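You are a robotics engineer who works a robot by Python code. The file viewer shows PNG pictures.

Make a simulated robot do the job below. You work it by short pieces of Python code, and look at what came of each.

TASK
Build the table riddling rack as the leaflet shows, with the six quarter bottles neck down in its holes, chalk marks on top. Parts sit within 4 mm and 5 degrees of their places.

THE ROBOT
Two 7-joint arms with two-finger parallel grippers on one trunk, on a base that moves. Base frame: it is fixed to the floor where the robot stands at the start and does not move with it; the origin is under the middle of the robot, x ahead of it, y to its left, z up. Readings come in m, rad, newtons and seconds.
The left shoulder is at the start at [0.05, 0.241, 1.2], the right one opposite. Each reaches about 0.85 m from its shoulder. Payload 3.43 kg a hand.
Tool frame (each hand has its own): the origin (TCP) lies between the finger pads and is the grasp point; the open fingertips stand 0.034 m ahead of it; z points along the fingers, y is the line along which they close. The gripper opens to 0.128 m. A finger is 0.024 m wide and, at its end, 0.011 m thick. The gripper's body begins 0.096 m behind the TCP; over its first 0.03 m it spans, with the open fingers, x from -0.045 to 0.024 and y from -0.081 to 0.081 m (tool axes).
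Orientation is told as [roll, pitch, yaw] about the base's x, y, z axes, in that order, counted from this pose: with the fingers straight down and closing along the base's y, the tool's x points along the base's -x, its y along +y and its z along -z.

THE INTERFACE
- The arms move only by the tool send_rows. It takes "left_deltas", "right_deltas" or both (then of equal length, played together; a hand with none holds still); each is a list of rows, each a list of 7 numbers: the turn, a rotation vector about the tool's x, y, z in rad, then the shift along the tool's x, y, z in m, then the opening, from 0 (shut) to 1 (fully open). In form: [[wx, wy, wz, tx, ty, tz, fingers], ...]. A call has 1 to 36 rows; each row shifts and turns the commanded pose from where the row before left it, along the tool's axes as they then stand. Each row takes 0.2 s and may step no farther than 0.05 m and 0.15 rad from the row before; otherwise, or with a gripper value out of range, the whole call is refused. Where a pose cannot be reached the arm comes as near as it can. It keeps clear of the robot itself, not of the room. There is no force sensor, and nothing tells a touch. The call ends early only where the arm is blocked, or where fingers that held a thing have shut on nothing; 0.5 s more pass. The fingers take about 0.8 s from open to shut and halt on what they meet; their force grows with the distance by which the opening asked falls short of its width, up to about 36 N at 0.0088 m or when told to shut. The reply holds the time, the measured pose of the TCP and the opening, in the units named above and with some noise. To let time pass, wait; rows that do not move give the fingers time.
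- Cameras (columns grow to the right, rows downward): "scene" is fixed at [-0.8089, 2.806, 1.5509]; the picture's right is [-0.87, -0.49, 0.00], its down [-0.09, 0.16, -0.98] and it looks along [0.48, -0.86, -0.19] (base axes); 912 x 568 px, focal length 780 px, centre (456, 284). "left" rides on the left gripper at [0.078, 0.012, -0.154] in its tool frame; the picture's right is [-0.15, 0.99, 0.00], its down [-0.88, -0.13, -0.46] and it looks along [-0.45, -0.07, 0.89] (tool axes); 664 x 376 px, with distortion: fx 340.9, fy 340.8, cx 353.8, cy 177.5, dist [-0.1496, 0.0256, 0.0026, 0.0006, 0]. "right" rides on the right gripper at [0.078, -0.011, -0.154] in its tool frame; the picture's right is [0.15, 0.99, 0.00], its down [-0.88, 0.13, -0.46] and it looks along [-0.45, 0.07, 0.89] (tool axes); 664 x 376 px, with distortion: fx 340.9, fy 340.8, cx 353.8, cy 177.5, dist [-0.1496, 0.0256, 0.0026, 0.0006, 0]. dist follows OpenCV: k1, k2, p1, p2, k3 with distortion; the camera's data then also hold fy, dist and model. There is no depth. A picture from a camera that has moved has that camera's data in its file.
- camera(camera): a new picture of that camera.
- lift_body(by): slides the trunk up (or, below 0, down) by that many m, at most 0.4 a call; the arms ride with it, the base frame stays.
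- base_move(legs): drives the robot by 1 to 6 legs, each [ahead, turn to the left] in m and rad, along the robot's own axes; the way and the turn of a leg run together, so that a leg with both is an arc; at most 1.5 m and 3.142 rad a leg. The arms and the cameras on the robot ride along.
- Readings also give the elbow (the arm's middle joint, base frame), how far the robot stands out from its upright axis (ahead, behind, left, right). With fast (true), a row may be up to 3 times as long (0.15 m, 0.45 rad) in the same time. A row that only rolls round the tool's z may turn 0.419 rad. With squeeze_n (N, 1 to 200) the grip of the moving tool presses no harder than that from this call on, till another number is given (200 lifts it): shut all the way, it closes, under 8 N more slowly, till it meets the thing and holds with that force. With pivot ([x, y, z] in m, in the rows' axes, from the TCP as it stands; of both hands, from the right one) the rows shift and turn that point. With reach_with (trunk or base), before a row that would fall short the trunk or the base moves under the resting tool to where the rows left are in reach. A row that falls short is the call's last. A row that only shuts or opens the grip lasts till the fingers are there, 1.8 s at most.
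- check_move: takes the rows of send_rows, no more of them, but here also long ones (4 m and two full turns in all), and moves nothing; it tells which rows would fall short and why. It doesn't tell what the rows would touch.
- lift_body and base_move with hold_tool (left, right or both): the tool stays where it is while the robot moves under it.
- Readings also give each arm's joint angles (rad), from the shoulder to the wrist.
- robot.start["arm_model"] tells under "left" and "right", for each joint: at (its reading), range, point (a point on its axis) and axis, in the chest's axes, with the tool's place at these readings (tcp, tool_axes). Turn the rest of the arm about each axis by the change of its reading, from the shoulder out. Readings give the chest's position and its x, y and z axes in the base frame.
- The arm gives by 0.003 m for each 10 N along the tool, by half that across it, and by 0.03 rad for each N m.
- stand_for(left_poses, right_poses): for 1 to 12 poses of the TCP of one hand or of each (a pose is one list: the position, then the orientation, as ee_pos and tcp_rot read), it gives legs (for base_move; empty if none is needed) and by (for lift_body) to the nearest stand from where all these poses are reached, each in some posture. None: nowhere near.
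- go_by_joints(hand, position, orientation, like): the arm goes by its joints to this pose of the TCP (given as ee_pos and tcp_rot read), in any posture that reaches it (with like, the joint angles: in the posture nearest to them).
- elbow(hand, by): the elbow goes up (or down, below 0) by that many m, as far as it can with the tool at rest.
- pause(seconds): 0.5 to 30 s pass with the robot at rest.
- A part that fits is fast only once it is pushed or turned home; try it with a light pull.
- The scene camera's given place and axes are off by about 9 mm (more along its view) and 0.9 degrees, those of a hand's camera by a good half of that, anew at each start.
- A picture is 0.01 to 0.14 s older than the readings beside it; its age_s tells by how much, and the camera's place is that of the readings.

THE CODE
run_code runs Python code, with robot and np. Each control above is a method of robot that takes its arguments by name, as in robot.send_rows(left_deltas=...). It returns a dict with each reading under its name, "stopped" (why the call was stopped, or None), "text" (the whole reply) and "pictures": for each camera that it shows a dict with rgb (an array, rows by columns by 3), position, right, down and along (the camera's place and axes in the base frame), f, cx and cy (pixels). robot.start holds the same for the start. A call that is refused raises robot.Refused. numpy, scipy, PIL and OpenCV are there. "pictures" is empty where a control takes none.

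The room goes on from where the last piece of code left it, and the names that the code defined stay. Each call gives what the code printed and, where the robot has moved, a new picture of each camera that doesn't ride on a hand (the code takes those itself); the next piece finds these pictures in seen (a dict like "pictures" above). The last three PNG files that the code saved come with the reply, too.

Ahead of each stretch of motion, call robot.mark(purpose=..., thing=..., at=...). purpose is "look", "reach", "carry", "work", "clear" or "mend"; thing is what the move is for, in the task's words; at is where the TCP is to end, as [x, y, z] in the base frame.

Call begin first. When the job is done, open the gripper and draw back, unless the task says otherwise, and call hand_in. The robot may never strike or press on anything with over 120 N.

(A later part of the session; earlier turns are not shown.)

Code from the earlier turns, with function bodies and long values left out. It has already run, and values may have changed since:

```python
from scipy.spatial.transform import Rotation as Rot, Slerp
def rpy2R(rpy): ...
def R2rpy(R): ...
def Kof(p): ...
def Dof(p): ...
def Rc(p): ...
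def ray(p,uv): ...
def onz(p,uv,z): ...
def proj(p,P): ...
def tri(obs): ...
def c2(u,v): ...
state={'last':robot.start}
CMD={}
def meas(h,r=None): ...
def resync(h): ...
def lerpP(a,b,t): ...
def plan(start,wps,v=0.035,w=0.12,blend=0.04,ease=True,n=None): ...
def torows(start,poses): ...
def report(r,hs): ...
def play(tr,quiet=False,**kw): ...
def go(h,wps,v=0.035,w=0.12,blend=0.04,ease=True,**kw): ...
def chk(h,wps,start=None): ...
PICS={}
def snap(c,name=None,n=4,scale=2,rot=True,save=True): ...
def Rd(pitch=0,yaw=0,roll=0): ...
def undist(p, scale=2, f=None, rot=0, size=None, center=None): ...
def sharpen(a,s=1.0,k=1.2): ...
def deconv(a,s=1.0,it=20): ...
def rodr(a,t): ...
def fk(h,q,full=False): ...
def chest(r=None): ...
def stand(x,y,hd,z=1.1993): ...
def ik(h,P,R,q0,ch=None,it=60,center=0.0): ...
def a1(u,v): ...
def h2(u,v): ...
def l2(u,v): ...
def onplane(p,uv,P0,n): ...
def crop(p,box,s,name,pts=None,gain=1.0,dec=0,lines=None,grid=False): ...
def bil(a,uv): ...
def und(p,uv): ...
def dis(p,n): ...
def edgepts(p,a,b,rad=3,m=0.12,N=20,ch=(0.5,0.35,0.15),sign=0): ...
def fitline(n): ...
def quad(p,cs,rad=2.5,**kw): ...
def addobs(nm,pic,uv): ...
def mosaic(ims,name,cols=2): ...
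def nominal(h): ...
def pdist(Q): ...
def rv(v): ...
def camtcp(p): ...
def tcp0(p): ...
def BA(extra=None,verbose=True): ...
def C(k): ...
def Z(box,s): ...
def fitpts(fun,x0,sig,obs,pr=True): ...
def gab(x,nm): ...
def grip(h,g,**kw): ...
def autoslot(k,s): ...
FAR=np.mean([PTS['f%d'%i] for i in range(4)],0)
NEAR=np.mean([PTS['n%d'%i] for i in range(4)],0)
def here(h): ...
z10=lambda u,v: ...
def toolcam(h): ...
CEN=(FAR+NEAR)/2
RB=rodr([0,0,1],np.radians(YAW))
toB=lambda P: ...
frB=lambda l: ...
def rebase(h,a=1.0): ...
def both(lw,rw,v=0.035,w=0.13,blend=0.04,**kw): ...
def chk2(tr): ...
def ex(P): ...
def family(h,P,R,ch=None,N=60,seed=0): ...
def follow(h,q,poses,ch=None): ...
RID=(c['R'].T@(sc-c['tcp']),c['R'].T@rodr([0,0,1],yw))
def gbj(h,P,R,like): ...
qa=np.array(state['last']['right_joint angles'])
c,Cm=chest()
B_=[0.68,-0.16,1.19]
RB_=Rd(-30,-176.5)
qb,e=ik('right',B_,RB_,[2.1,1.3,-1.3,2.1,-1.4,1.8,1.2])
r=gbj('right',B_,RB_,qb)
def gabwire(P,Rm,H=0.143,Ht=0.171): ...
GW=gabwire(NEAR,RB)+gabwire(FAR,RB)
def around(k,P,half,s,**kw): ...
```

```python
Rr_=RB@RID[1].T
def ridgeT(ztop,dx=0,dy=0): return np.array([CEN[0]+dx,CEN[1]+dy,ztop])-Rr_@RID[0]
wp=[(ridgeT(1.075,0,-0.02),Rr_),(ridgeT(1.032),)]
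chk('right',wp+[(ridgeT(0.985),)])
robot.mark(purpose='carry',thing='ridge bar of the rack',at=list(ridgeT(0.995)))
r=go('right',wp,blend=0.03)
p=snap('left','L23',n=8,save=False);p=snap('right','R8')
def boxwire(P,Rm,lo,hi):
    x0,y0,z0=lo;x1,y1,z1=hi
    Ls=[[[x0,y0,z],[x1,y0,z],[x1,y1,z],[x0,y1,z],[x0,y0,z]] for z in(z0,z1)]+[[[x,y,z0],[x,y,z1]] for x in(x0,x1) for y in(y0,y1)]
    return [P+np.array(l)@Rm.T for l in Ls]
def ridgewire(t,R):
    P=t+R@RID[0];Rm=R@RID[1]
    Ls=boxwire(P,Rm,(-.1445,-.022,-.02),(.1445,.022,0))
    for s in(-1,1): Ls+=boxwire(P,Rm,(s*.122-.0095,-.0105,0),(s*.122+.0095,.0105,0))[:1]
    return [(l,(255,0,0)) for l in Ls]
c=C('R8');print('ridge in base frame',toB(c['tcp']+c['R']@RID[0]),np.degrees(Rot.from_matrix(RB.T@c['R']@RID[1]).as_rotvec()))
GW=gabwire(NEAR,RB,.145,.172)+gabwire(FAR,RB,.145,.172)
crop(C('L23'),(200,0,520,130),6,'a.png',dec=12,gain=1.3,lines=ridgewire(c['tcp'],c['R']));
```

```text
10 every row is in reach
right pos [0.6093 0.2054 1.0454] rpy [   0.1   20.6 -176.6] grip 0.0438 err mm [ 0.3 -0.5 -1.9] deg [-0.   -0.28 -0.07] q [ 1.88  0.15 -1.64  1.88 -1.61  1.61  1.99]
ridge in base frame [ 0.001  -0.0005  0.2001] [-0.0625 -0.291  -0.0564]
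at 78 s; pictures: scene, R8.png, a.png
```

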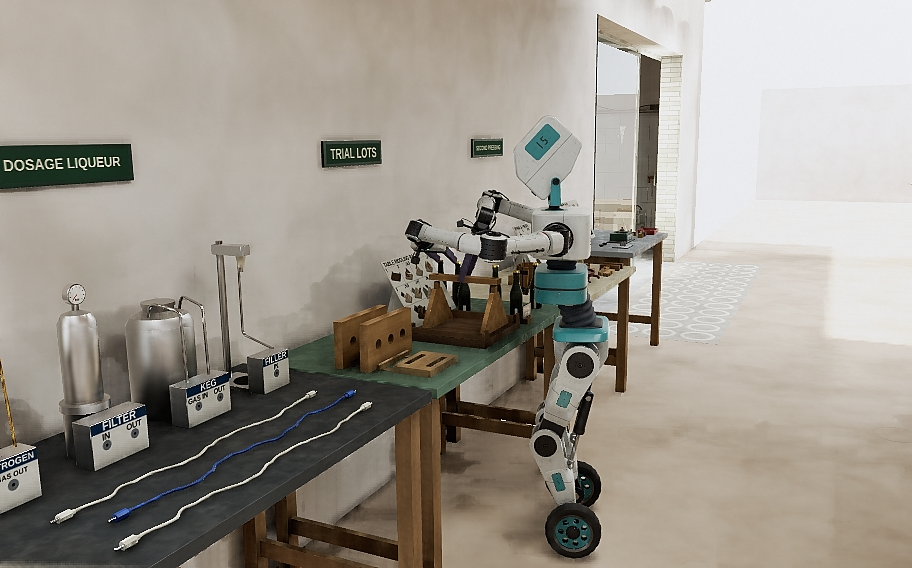

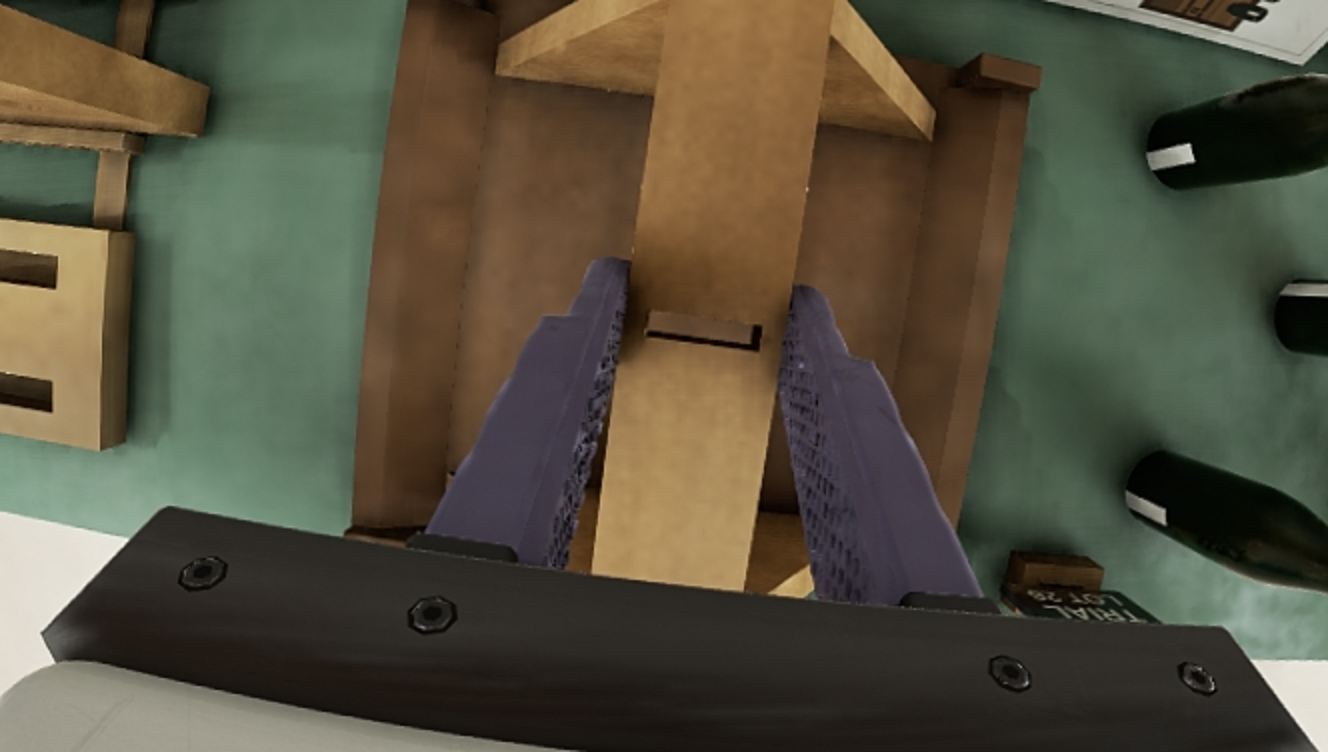

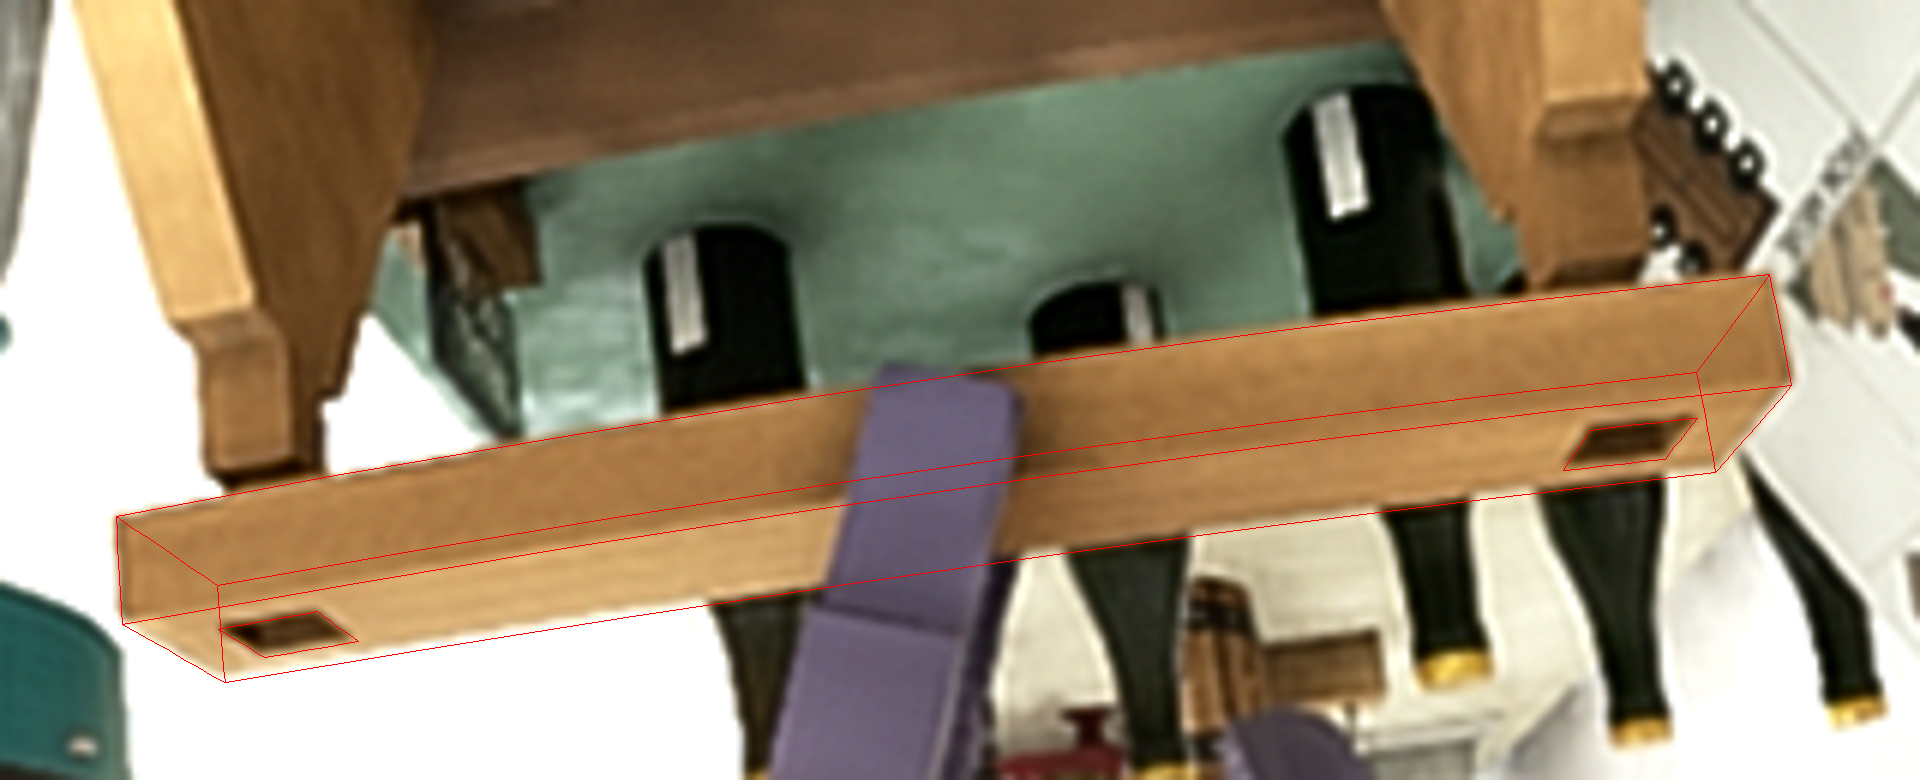

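```python
c=C('R8');a=toB(onz(c,h2(496,76),CEN[2]));b=toB(onz(c,h2(933,141),CEN[2]));print(a,b)
rebase('right',0.5)
robot.mark(purpose='work',thing='ridge bar of the rack',at=list(ridgeT(0.995)))
r=go('right',[(ridgeT(1.025),Rr_),(ridgeT(1.012),)],v=0.005,blend=0.002)
t,R=here('right');print(toB(t+R@RID[0])+[0,0,CEN[2]])
p=snap('left','L24',n=6,save=False)
crop(C('L24'),(200,0,520,130),6,'a.png',dec=12,gain=1.3,lines=ridgewire(t,R));
```

```text
[0.1126 0.1222 0.    ] [ 0.1142 -0.1276  0.    ]
right pos [0.6093 0.2063 1.027 ] rpy [   0.2   20.5 -176.6] grip 0.0438 err mm [ 0.3  0.4 -0.3] deg [-0.07 -0.11 -0.09] q [ 1.85  0.14 -1.66  1.89 -1.64  1.59  2.01]
[-0.0003  0.0001  1.0125]
at 79 s; pictures: scene, a.png
```

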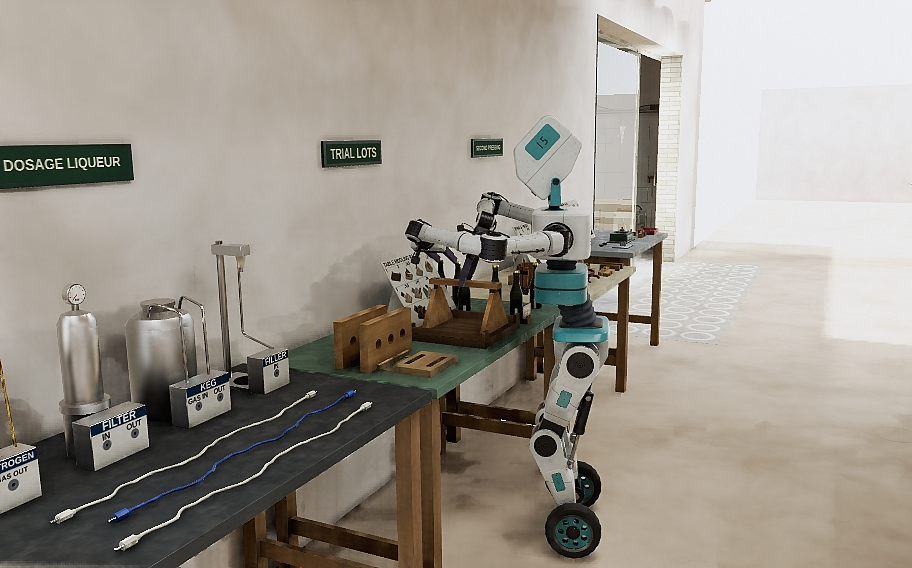

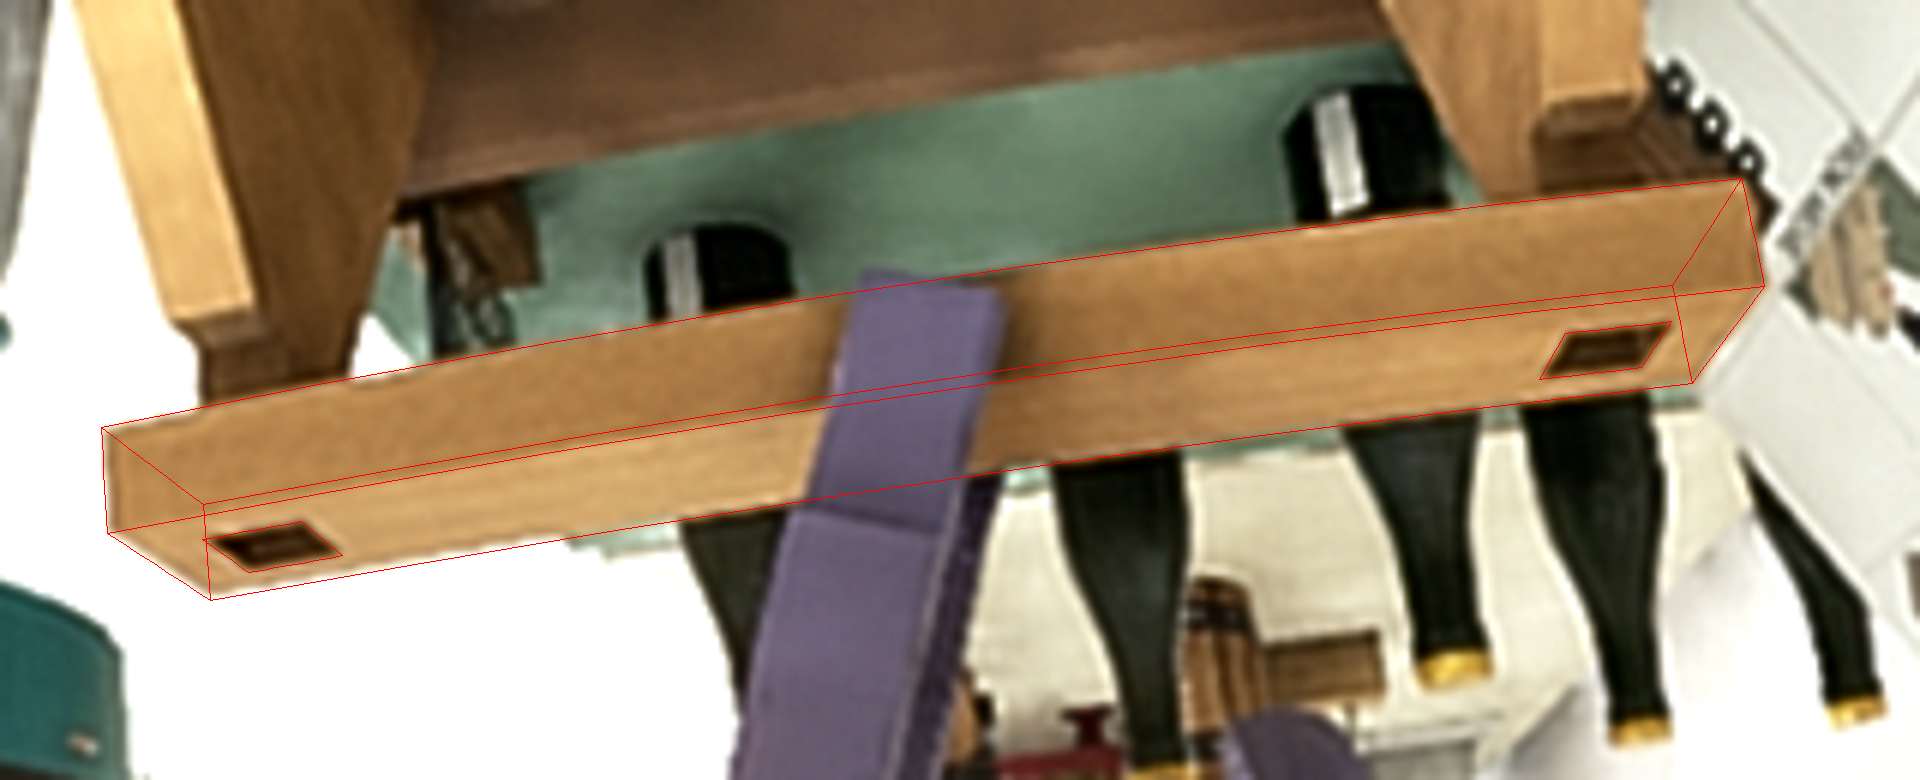

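```python
r=go('right',[(ridgeT(0.989,0,-0.0005),)],v=0.006)
t,R=here('right');print(toB(t+R@RID[0])+[0,0,CEN[2]])
p=snap('left','L25',n=6,save=False);p=snap('right','R9')
crop(C('L25'),(200,0,520,130),6,'a.png',dec=12,gain=1.3,lines=ridgewire(t,R));
```

```text
right pos [0.6075 0.2056 1.0118] rpy [   0.2   20.6 -176.5] grip 0.0438 err mm [-1.5  0.2  7.5] deg [-0.06 -0.23  0.03] q [ 1.82  0.14 -1.69  1.9  -1.68  1.57  2.03]
[-0.0018 -0.0002  0.9956]
at 81 s; pictures: scene, R9.png, a.png
```

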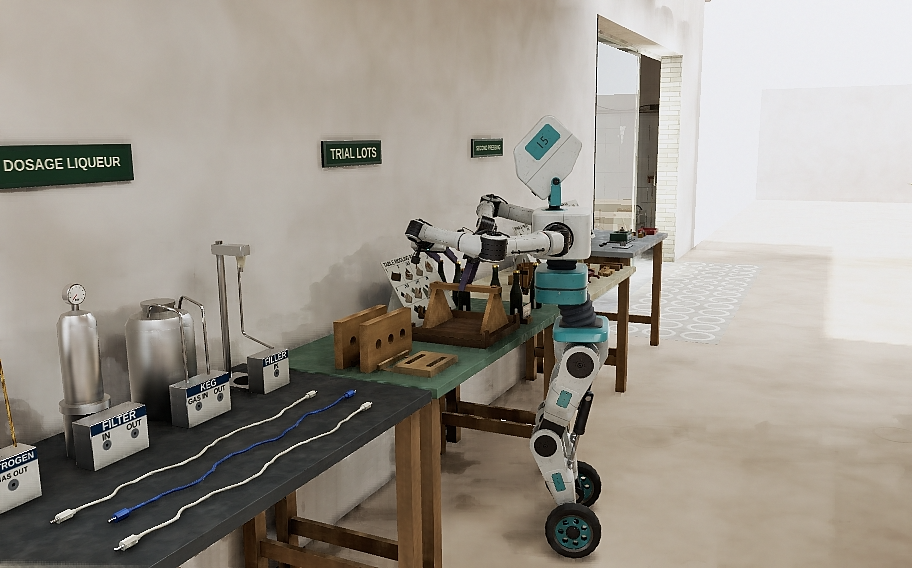

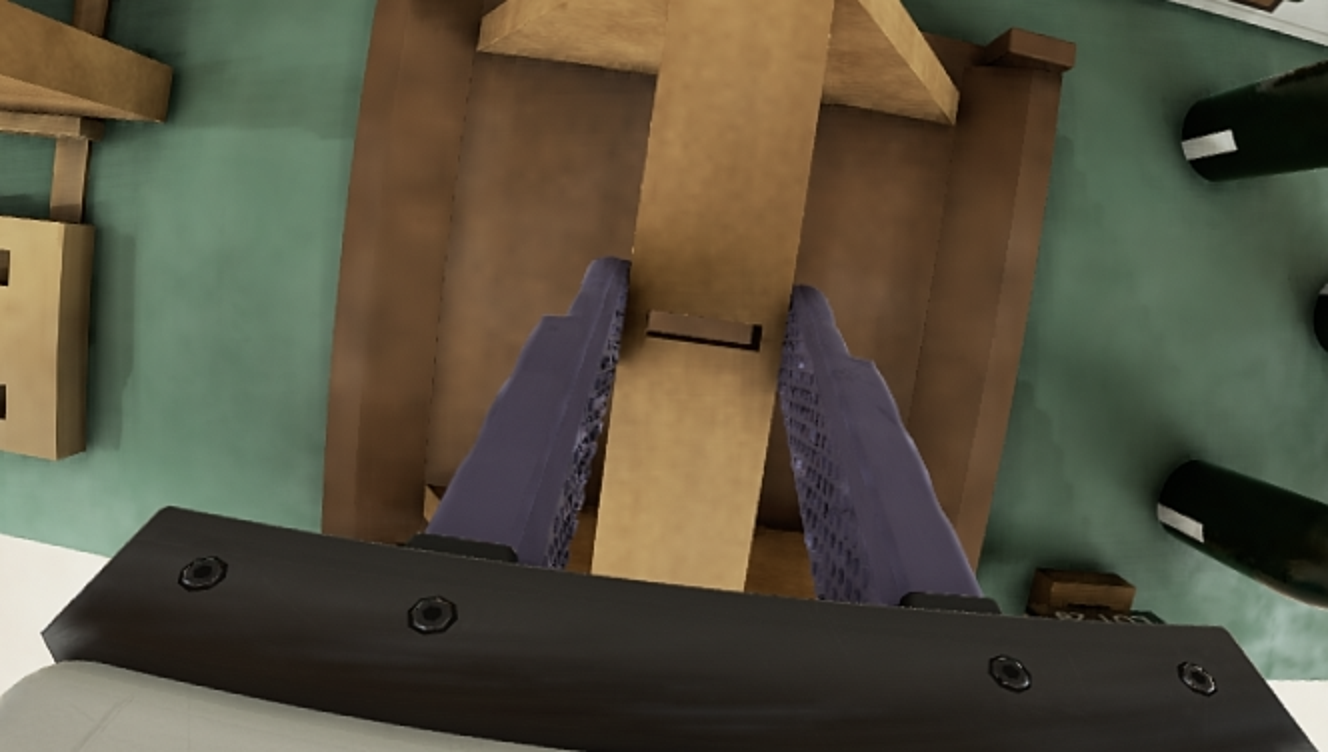

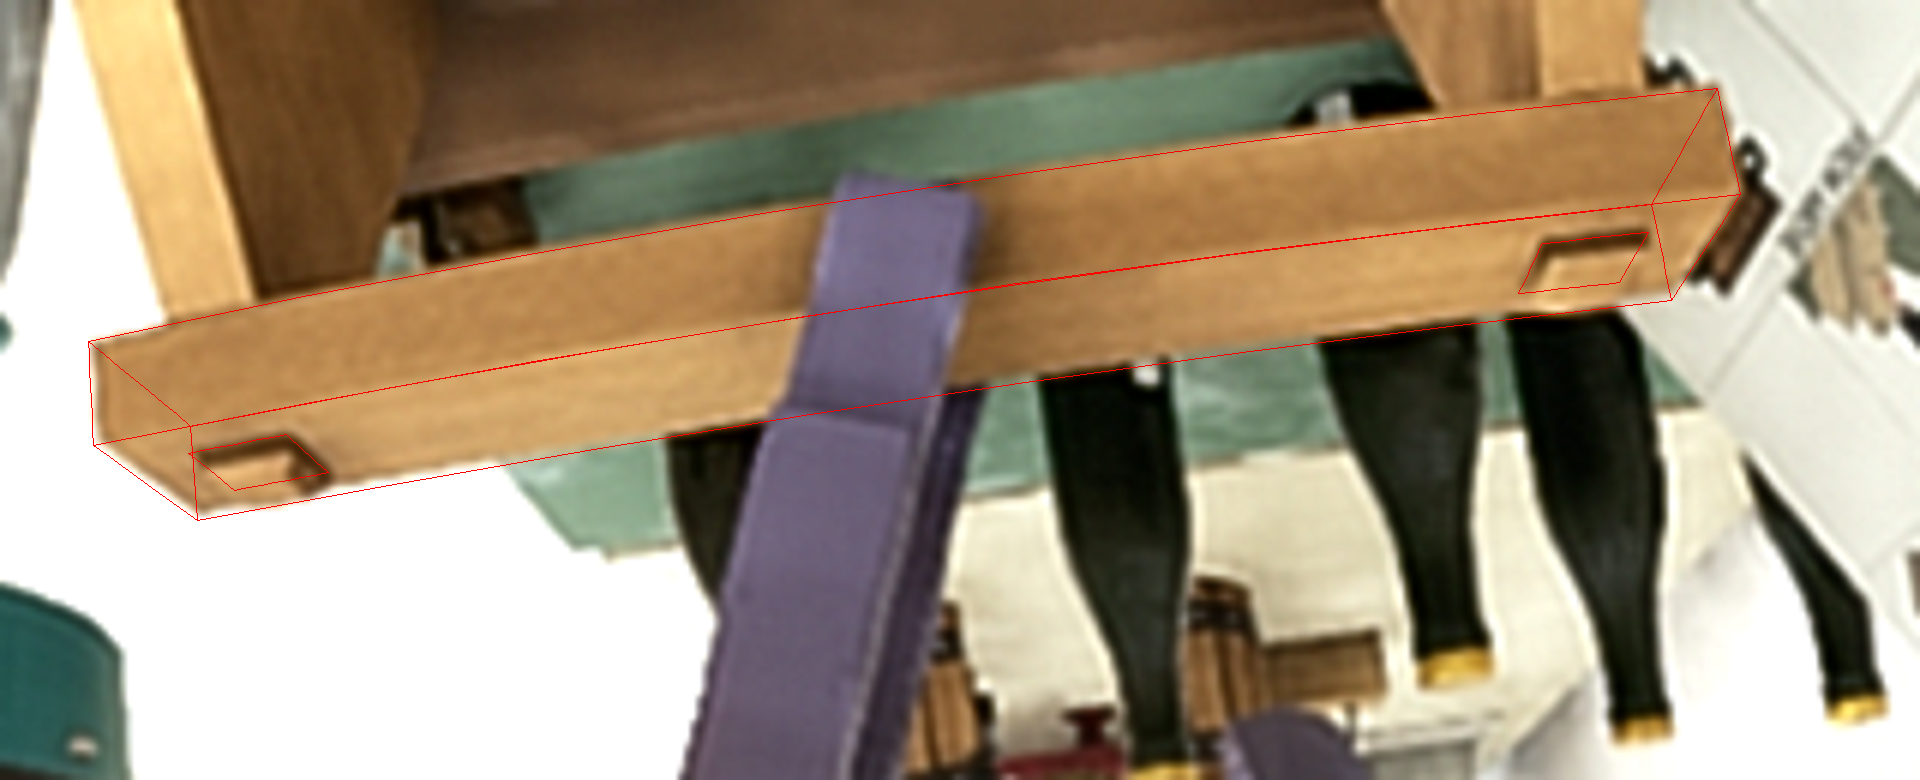

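```python
mosaic([crop(PICS['R7'],(165,75,245,145),10,None,gain=2),crop(PICS['R6'],(50,55,130,125),10,None,gain=2),crop(PICS['R9'],(465,0,545,70),10,None,gain=2),crop(PICS['R1'],(560,55,640,125),10,None,gain=2)],'a.png')
mosaic([crop(PICS['L6'],(70,40,310,290),4,None,gain=1.3,dec=12),crop(PICS['L20'],(30,165,230,365),5,None,gain=1.3,dec=12)],'b.png')
crop(PICS['L7'],(100,0,320,230),6,'c.png',gain=1.6,dec=12);
```

```text
at 81 s; pictures: a.png, b.png, c.png
```

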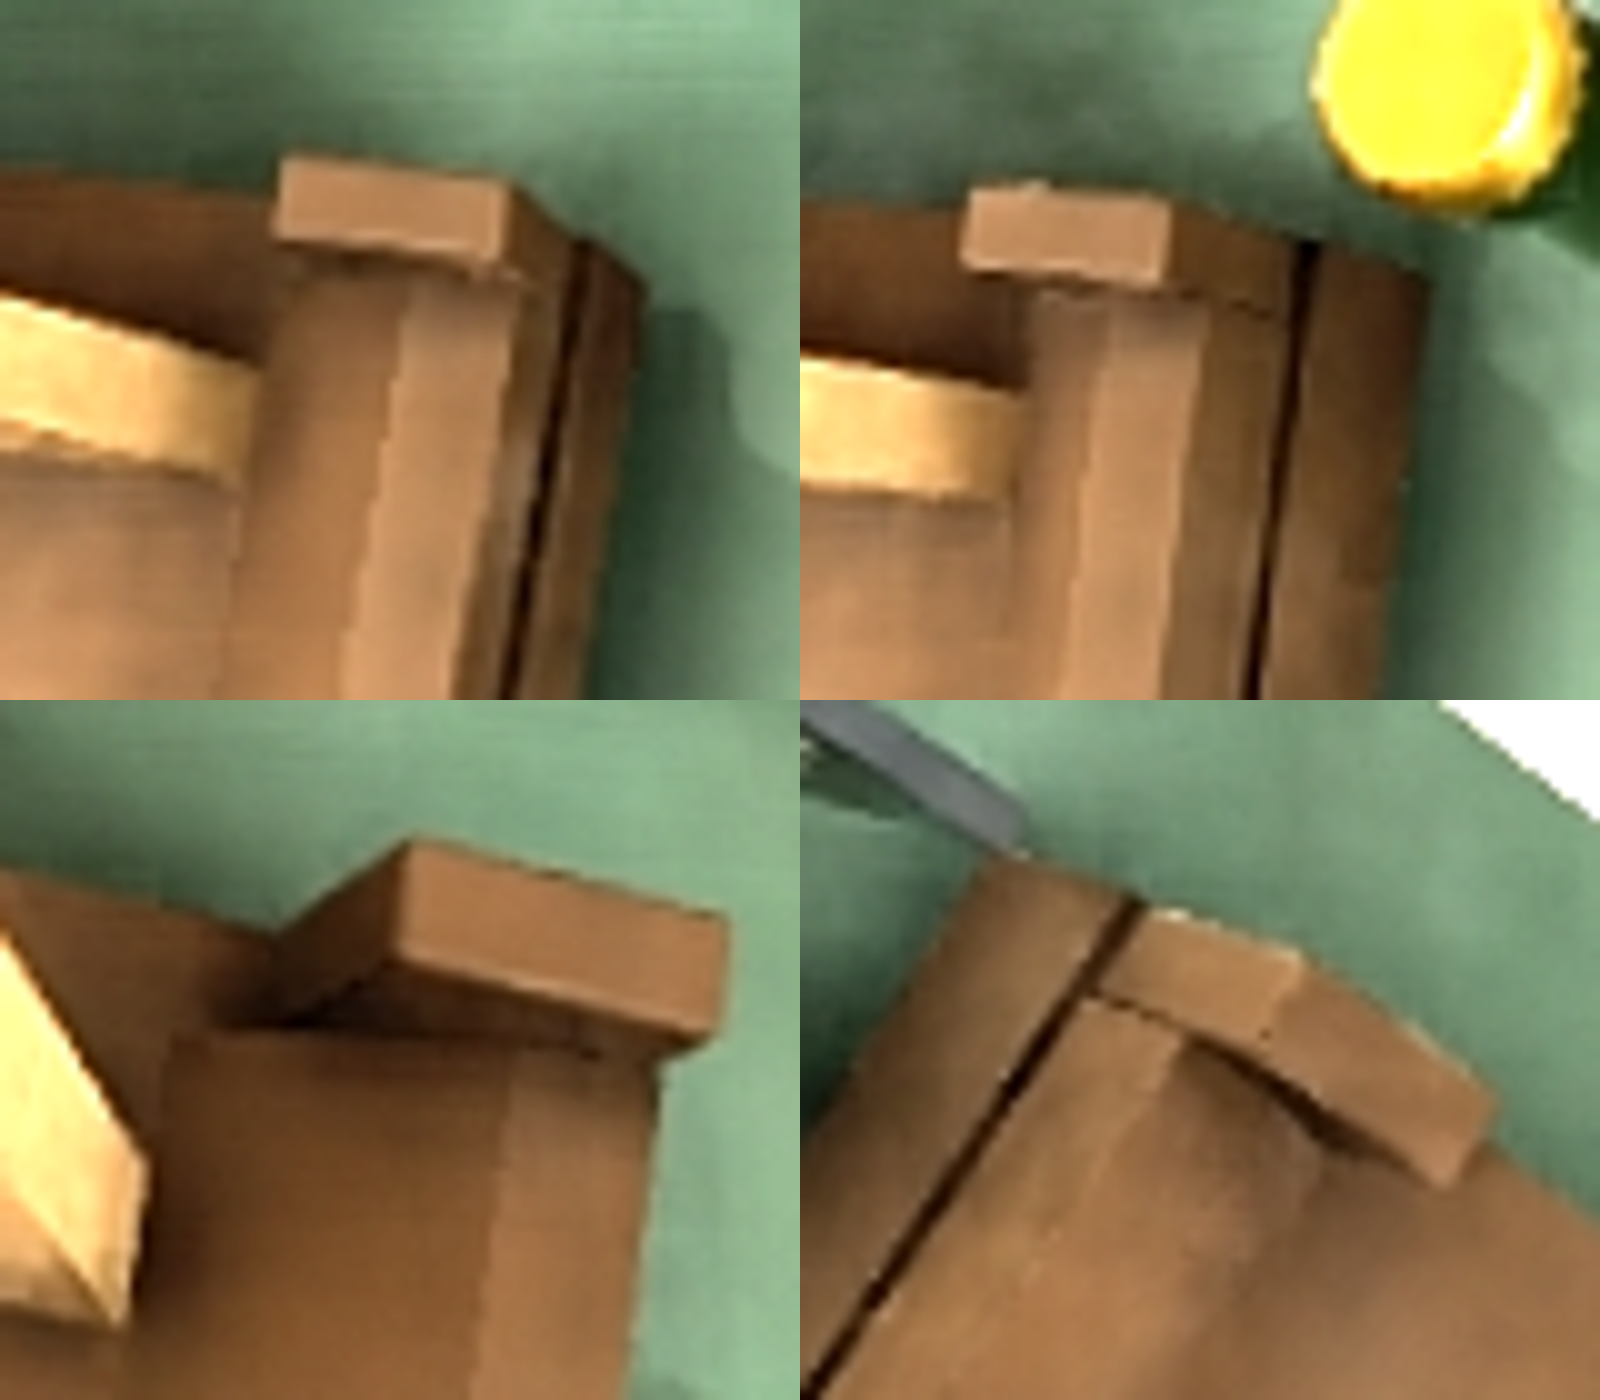

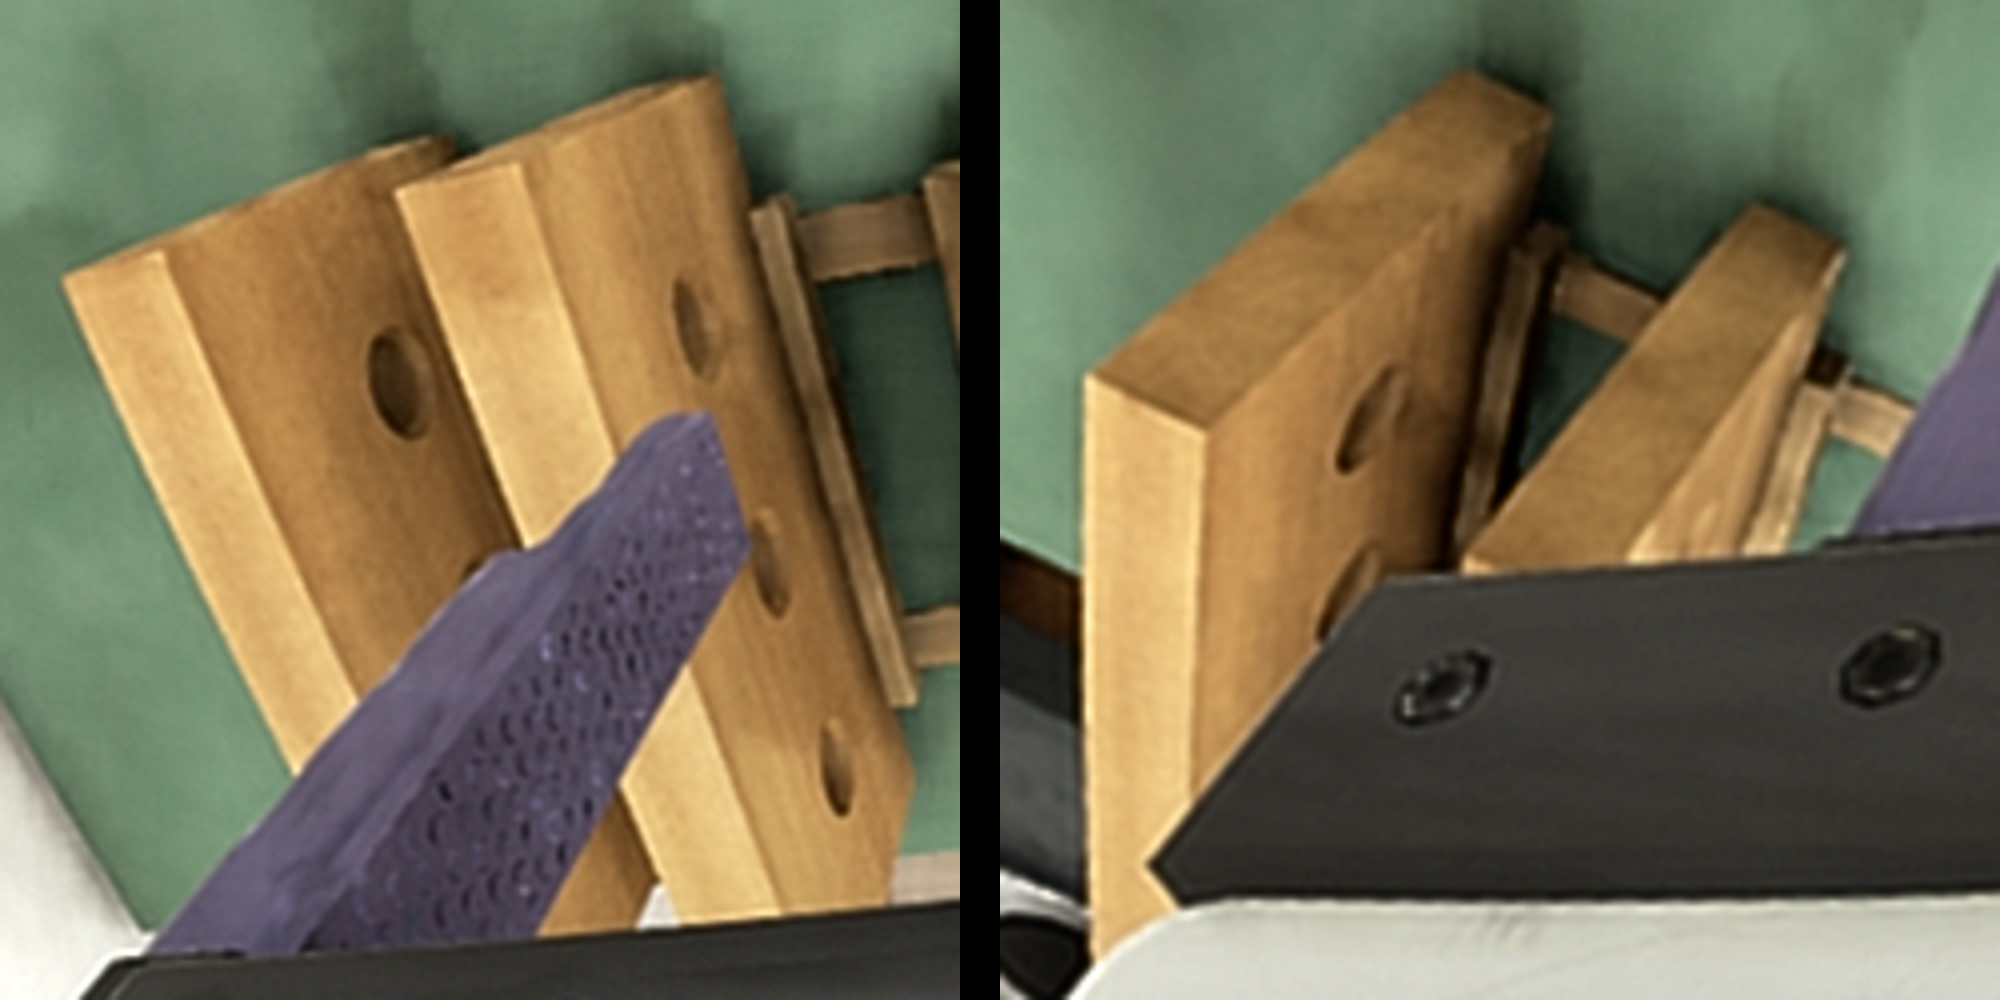

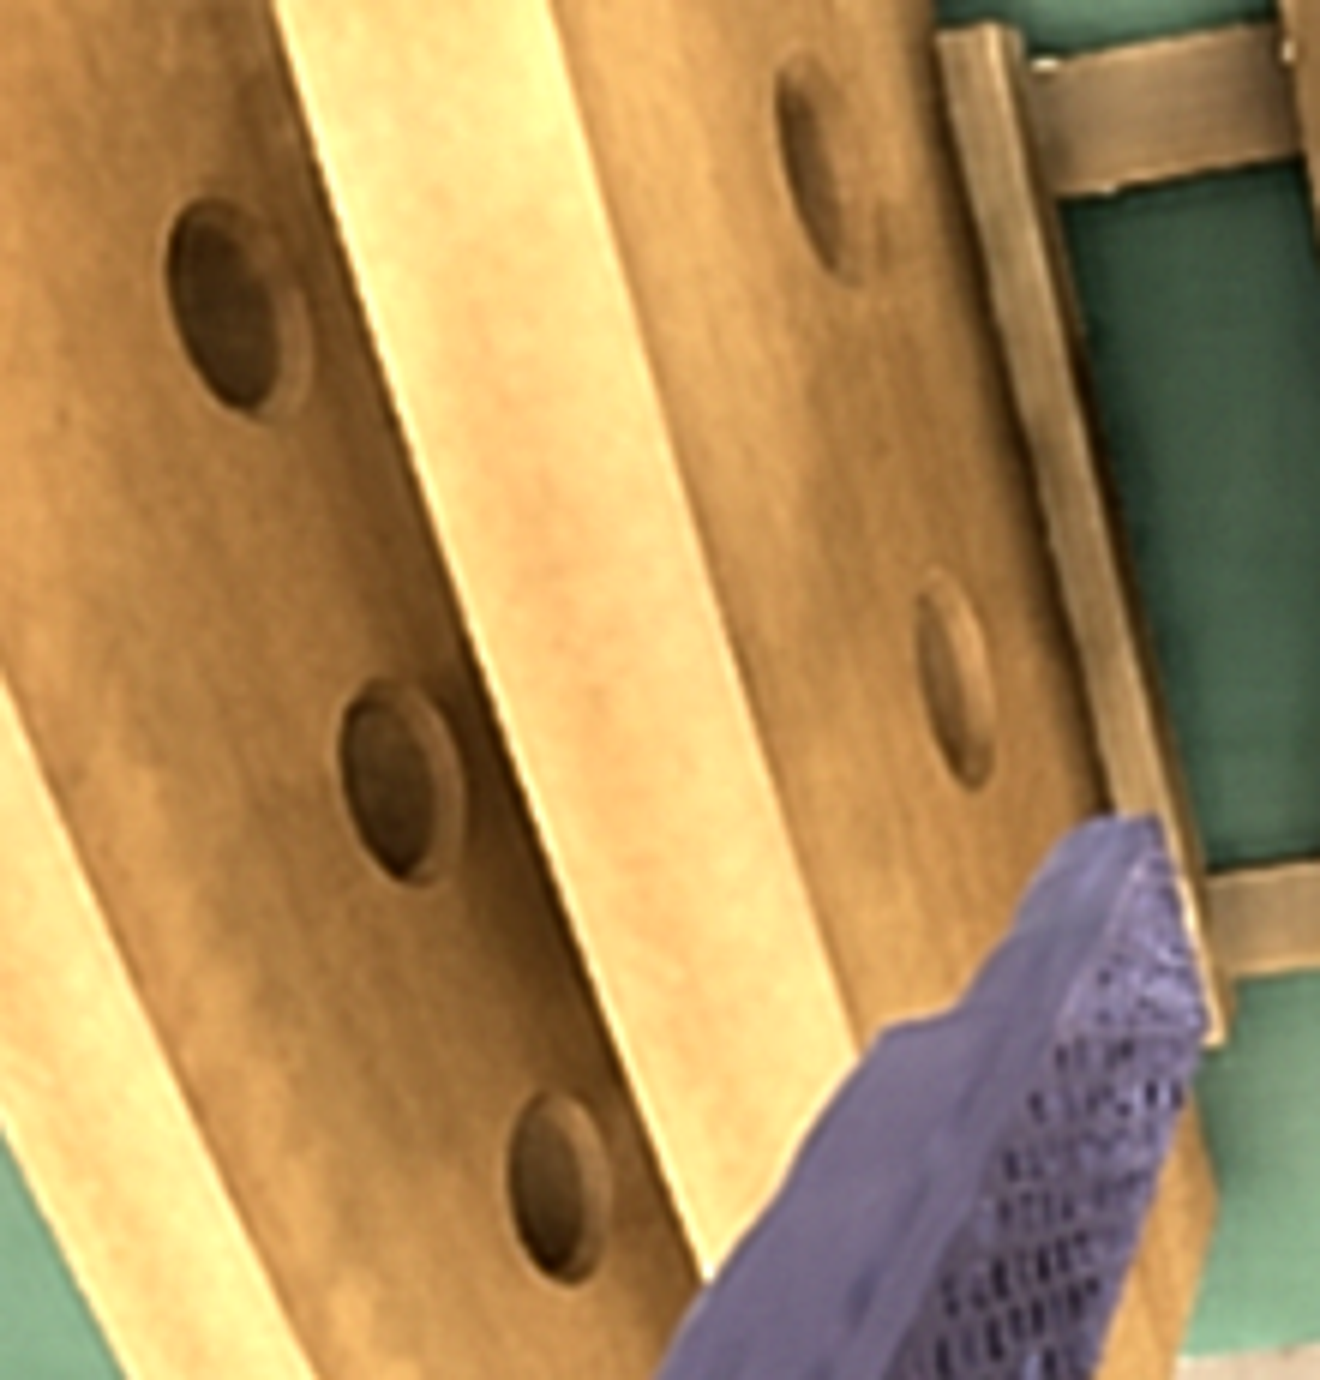

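```python
zR7=Z((165,75),10);zR6=lambda u,v:Z((50,55),10)(u-800,v);zR9=lambda u,v:Z((465,0),10)(u,v-700);zR1=lambda u,v:Z((560,55),10)(u-800,v-700)
c7,c6r,c9=C('R7'),C('R6'),C('R9')
def tb(o):
    X,e=tri(o);return toB(X),[list(x) for x in e]
print('stop in/near',tb([(c7,zR7(270,238)),(c6r,zR6(960,266)),(c9,zR9(392,958))]))
print('stop out/near',tb([(c7,zR7(498,264)),(c6r,zR6(1162,285)),(c9,zR9(718,1040))]))
print('stop out/far',tb([(c7,zR7(510,180)),(c6r,zR6(1172,203)),(c9,zR9(732,917))]))
print('rail top in',tb([(c7,zR7(412,287)),(c6r,zR6(1112,305)),(c9,zR9(518,1053))]))
print('rail top out',tb([(c7,zR7(520,295)),(c6r,zR6(1210,312)),(c9,zR9(662,1075))]))
print('rail foot',toB(onz(c9,zR9(175,1032),CEN[2])))
print('base corner',toB(onz(c7,zR7(648,292),0.8)))
zb6=Z((70,40),4);zb20=lambda u,v:Z((30,165),5)(u-1000,v);zb7=Z((100,0),6)
def brd(x,nm):
    if nm[0]=='h': l=[-x['T']/2,nm[1]*x['p'],x['hz']]
    else: l=[nm[0]*x['T']/2,nm[1]*x['L']/2,nm[2]*x['H']]
    return np.array([x['x'],x['y'],x['z']])+rodr([0,0,1],x['yaw'])@rodr([0,1,0],x['lean'])@l
B0=dict(x=.66,y=.67,z=.802,yaw=.06,lean=0,T=.03,L=.29,H=.16,p=.075,hz=.08)
obN=[('L6',(1,-1,1),zb6(393,192)),('L6',(-1,-1,1),zb6(521,163)),('L6',(-1,-1,0),zb6(718,71)),('L6',(-1,1,0),zb6(914,775)),('L6',('h',-1),zb6(699,330)),('L6',('h',0),zb6(769,562)),('L6',('h',1),zb6(838,768)),
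('L20',(1,-1,0),zb20(1758,203)),('L20',(-1,-1,0),zb20(1848,250)),('L20',(1,-1,1),zb20(1462,553)),('L7',('h',-1),zb7(828,168)),('L7',('h',0),zb7(957,680)),('L7',(-1,1,0),zb7(1218,1200)),('R8',(1,-1,0),h2(210,87)),('R8',(-1,-1,0),h2(204,137))]
BN=fitpts(brd,B0,dict(lean=.005),obN)
obF=[('L6',(1,-1,1),zb6(62,280)),('L6',(-1,-1,1),zb6(162,254)),('L6',(-1,-1,0),zb6(447,135)),('L6',('h',-1),zb6(400,382)),
('L20',(1,-1,0),zb20(1462,70)),('L20',(-1,-1,0),zb20(1555,112)),('L20',(1,-1,1),zb20(1086,374)),('L20',(-1,-1,1),zb20(1205,432)),('L20',('h',-1),zb20(1374,418)),('L7',('h',-1),zb7(241,310)),('L7',('h',0),zb7(402,782)),('L7',('h',1),zb7(558,1188))]
BF=fitpts(brd,dict(B0,x=.76),dict(lean=.005),obF)
```

```text
stop in/near (array([ 0.146 , -0.1359,  0.0314]), [[np.float64(0.0), np.float64(-0.0)], [np.float64(0.0), np.float64(0.4)], [np.float64(0.0), np.float64(-0.6)]])
stop out/near (array([ 0.1459, -0.1718,  0.0314]), [[np.float64(0.2), np.float64(0.2)], [np.float64(-0.1), np.float64(0.2)], [np.float64(-0.0), np.float64(-0.5)]])
stop out/far (array([ 0.1585, -0.1716,  0.0319]), [[np.float64(0.2), np.float64(0.3)], [np.float64(-0.2), np.float64(-0.1)], [np.float64(-0.1), np.float64(-0.4)]])
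rail top in (array([ 0.1434, -0.1554,  0.0214]), [[np.float64(0.3), np.float64(-0.1)], [np.float64(-0.2), np.float64(0.3)], [np.float64(-0.1), np.float64(-0.3)]])
rail top out (array([ 0.1444, -0.1721,  0.0207]), [[np.float64(0.3), np.float64(-0.1)], [np.float64(-0.3), np.float64(-0.1)], [np.float64(-0.2), np.float64(0.4)]])
rail foot [ 0.1454 -0.1271  0.    ]
base corner [ 0.1581 -0.1747 -0.0296]
{'x': (0.6684, 0.0004), 'y': (0.6702, 0.0004), 'z': (0.8025, 0.0008), 'yaw': (0.0582, 0.0022), 'lean': (-0.0036, 0.003), 'T': (0.033, 0.0005), 'L': (0.2897, 0.0007), 'H': (0.1615, 0.0009), 'p': (0.0799, 0.0005), 'hz': (0.0823, 0.001)}
[[0.1, 0.1], [-0.4, -0.0], [0.3, -0.0], [0.6, 0.2], [0.0, -1.1], [0.7, 0.1], [-0.2, -0.6], [-0.9, -0.8], [0.6, -1.5], [0.5, 0.2], [-0.8, 0.4], [-0.5, 0.5], [-0.1, -0.1], [-0.5, -0.0], [-1.0, 1.0]]
{'x': (0.7675, 0.0007), 'y': (0.6759, 0.0004), 'z': (0.8046, 0.0009), 'yaw': (0.0618, 0.004), 'lean': (0.0021, 0.0034), 'T': (0.0322, 0.0005), 'L': (0.2883, 0.0009), 'H': (0.1589, 0.0009), 'p': (0.0799, 0.0004), 'hz': (0.0798, 0.0011)}
[[0.1, 0.1], [-0.2, -0.2], [0.7, -0.3], [0.6, 0.1], [-0.3, -0.2], [-0.3, 0.1], [0.1, 0.2], [0.1, 0.1], [0.1, -0.4], [-0.8, 0.2], [-0.2, -0.1], [0.2, -0.0]]
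at 81 s; pictures: none, as the robot has not moved
```

```python
robot.mark(purpose='clear',thing='ridge bar of the rack',at=[0.62,0.2,1.12])
r=play({'right':[[ridgeT(0.995),CMD['right'][1],0]]},quiet=True)
r=grip('right',0.5)
rebase('left',0.6)
tr=both([([0.63,0.52,1.11],Rd(25,273.5)),([0.665,0.61,1.07],Rd(0,273.5),0.55)],[(ridgeT(1.05),),([0.62,0.2,1.12],Rd(-75,-53))],blend=0.02)
if chk2(tr):
    r=play(tr)
    p=snap('left','L26',n=6,save=False);p=snap('right','R10',save=False)
    robot.mark(purpose='reach',thing='board of the rack',at=[0.665,0.61,1.07])
    r=robot.base_move(legs=[[0,-0.60]],hold_tool='left');state['last']=r;print(r['text'],r['stopped'])
    rebase('left');rebase('right')
    p=snap('left','L27',n=6);p=snap('right','R11')
```

```text
right pos [0.6087 0.2087 1.0104] rpy [   0.    20.3 -176.6] grip 0.0637 err mm [-0.3  2.8  0.1] deg [ 0.09  0.01 -0.03] q [ 1.83  0.14 -1.69  1.9  -1.68  1.57  2.02]
21 every row is in reach
left pos [0.6644 0.6125 1.0702] rpy [  0.    0.1 -86.4] grip 0.0688 err mm [-0.6  2.5  0.2] deg [0.11 0.01 0.1 ] q [ 1.87  0.68 -1.79  0.91 -1.37  1.68  1.52]
right pos [0.6203 0.1999 1.1215] rpy [  0.2  75.2 -52.8] grip 0.0637 err mm [ 0.3 -0.1  1.5] deg [ 0.22  0.09 -0.05] q [ 1.19  0.72 -1.1   1.7  -0.69  1.11 -1.16]
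clock: 92.4
left_ee_pos: [0.6642, 0.6129, 1.0703]
left_tcp_rot: [0.002, 0.0, -1.508]
left_grip_width: 0.0688
left_joint angles: [2.105, 1.761, -1.641, 1.511, -1.705, 2.014, 1.627]
left_elbow: [0.3931, 0.591, 1.1784]
right_ee_pos: [0.6267, -0.0431, 1.1199]
right_tcp_rot: [0.002, 1.311, -1.526]
right_grip_width: 0.0637
right_joint angles: [1.182, 0.717, -1.096, 1.698, -0.696, 1.112, -1.154]
right_elbow: [0.3845, -0.4245, 1.1127]
trunk travel left (down, up): [-0.371, 0.03]
robot x, y, heading: [0.2325, 0.0621, -0.265]
stands out: [0.536, 0.28, 0.74, 0.504]
chest position: [0.2296, 0.0666, 1.2002]
chest axes: [[0.9642, -0.265, 0.0], [0.265, 0.9642, -0.0001], [0.0, 0.0001, 1.0]] None
at 92 s; pictures: scene, L27.png, R11.png
```

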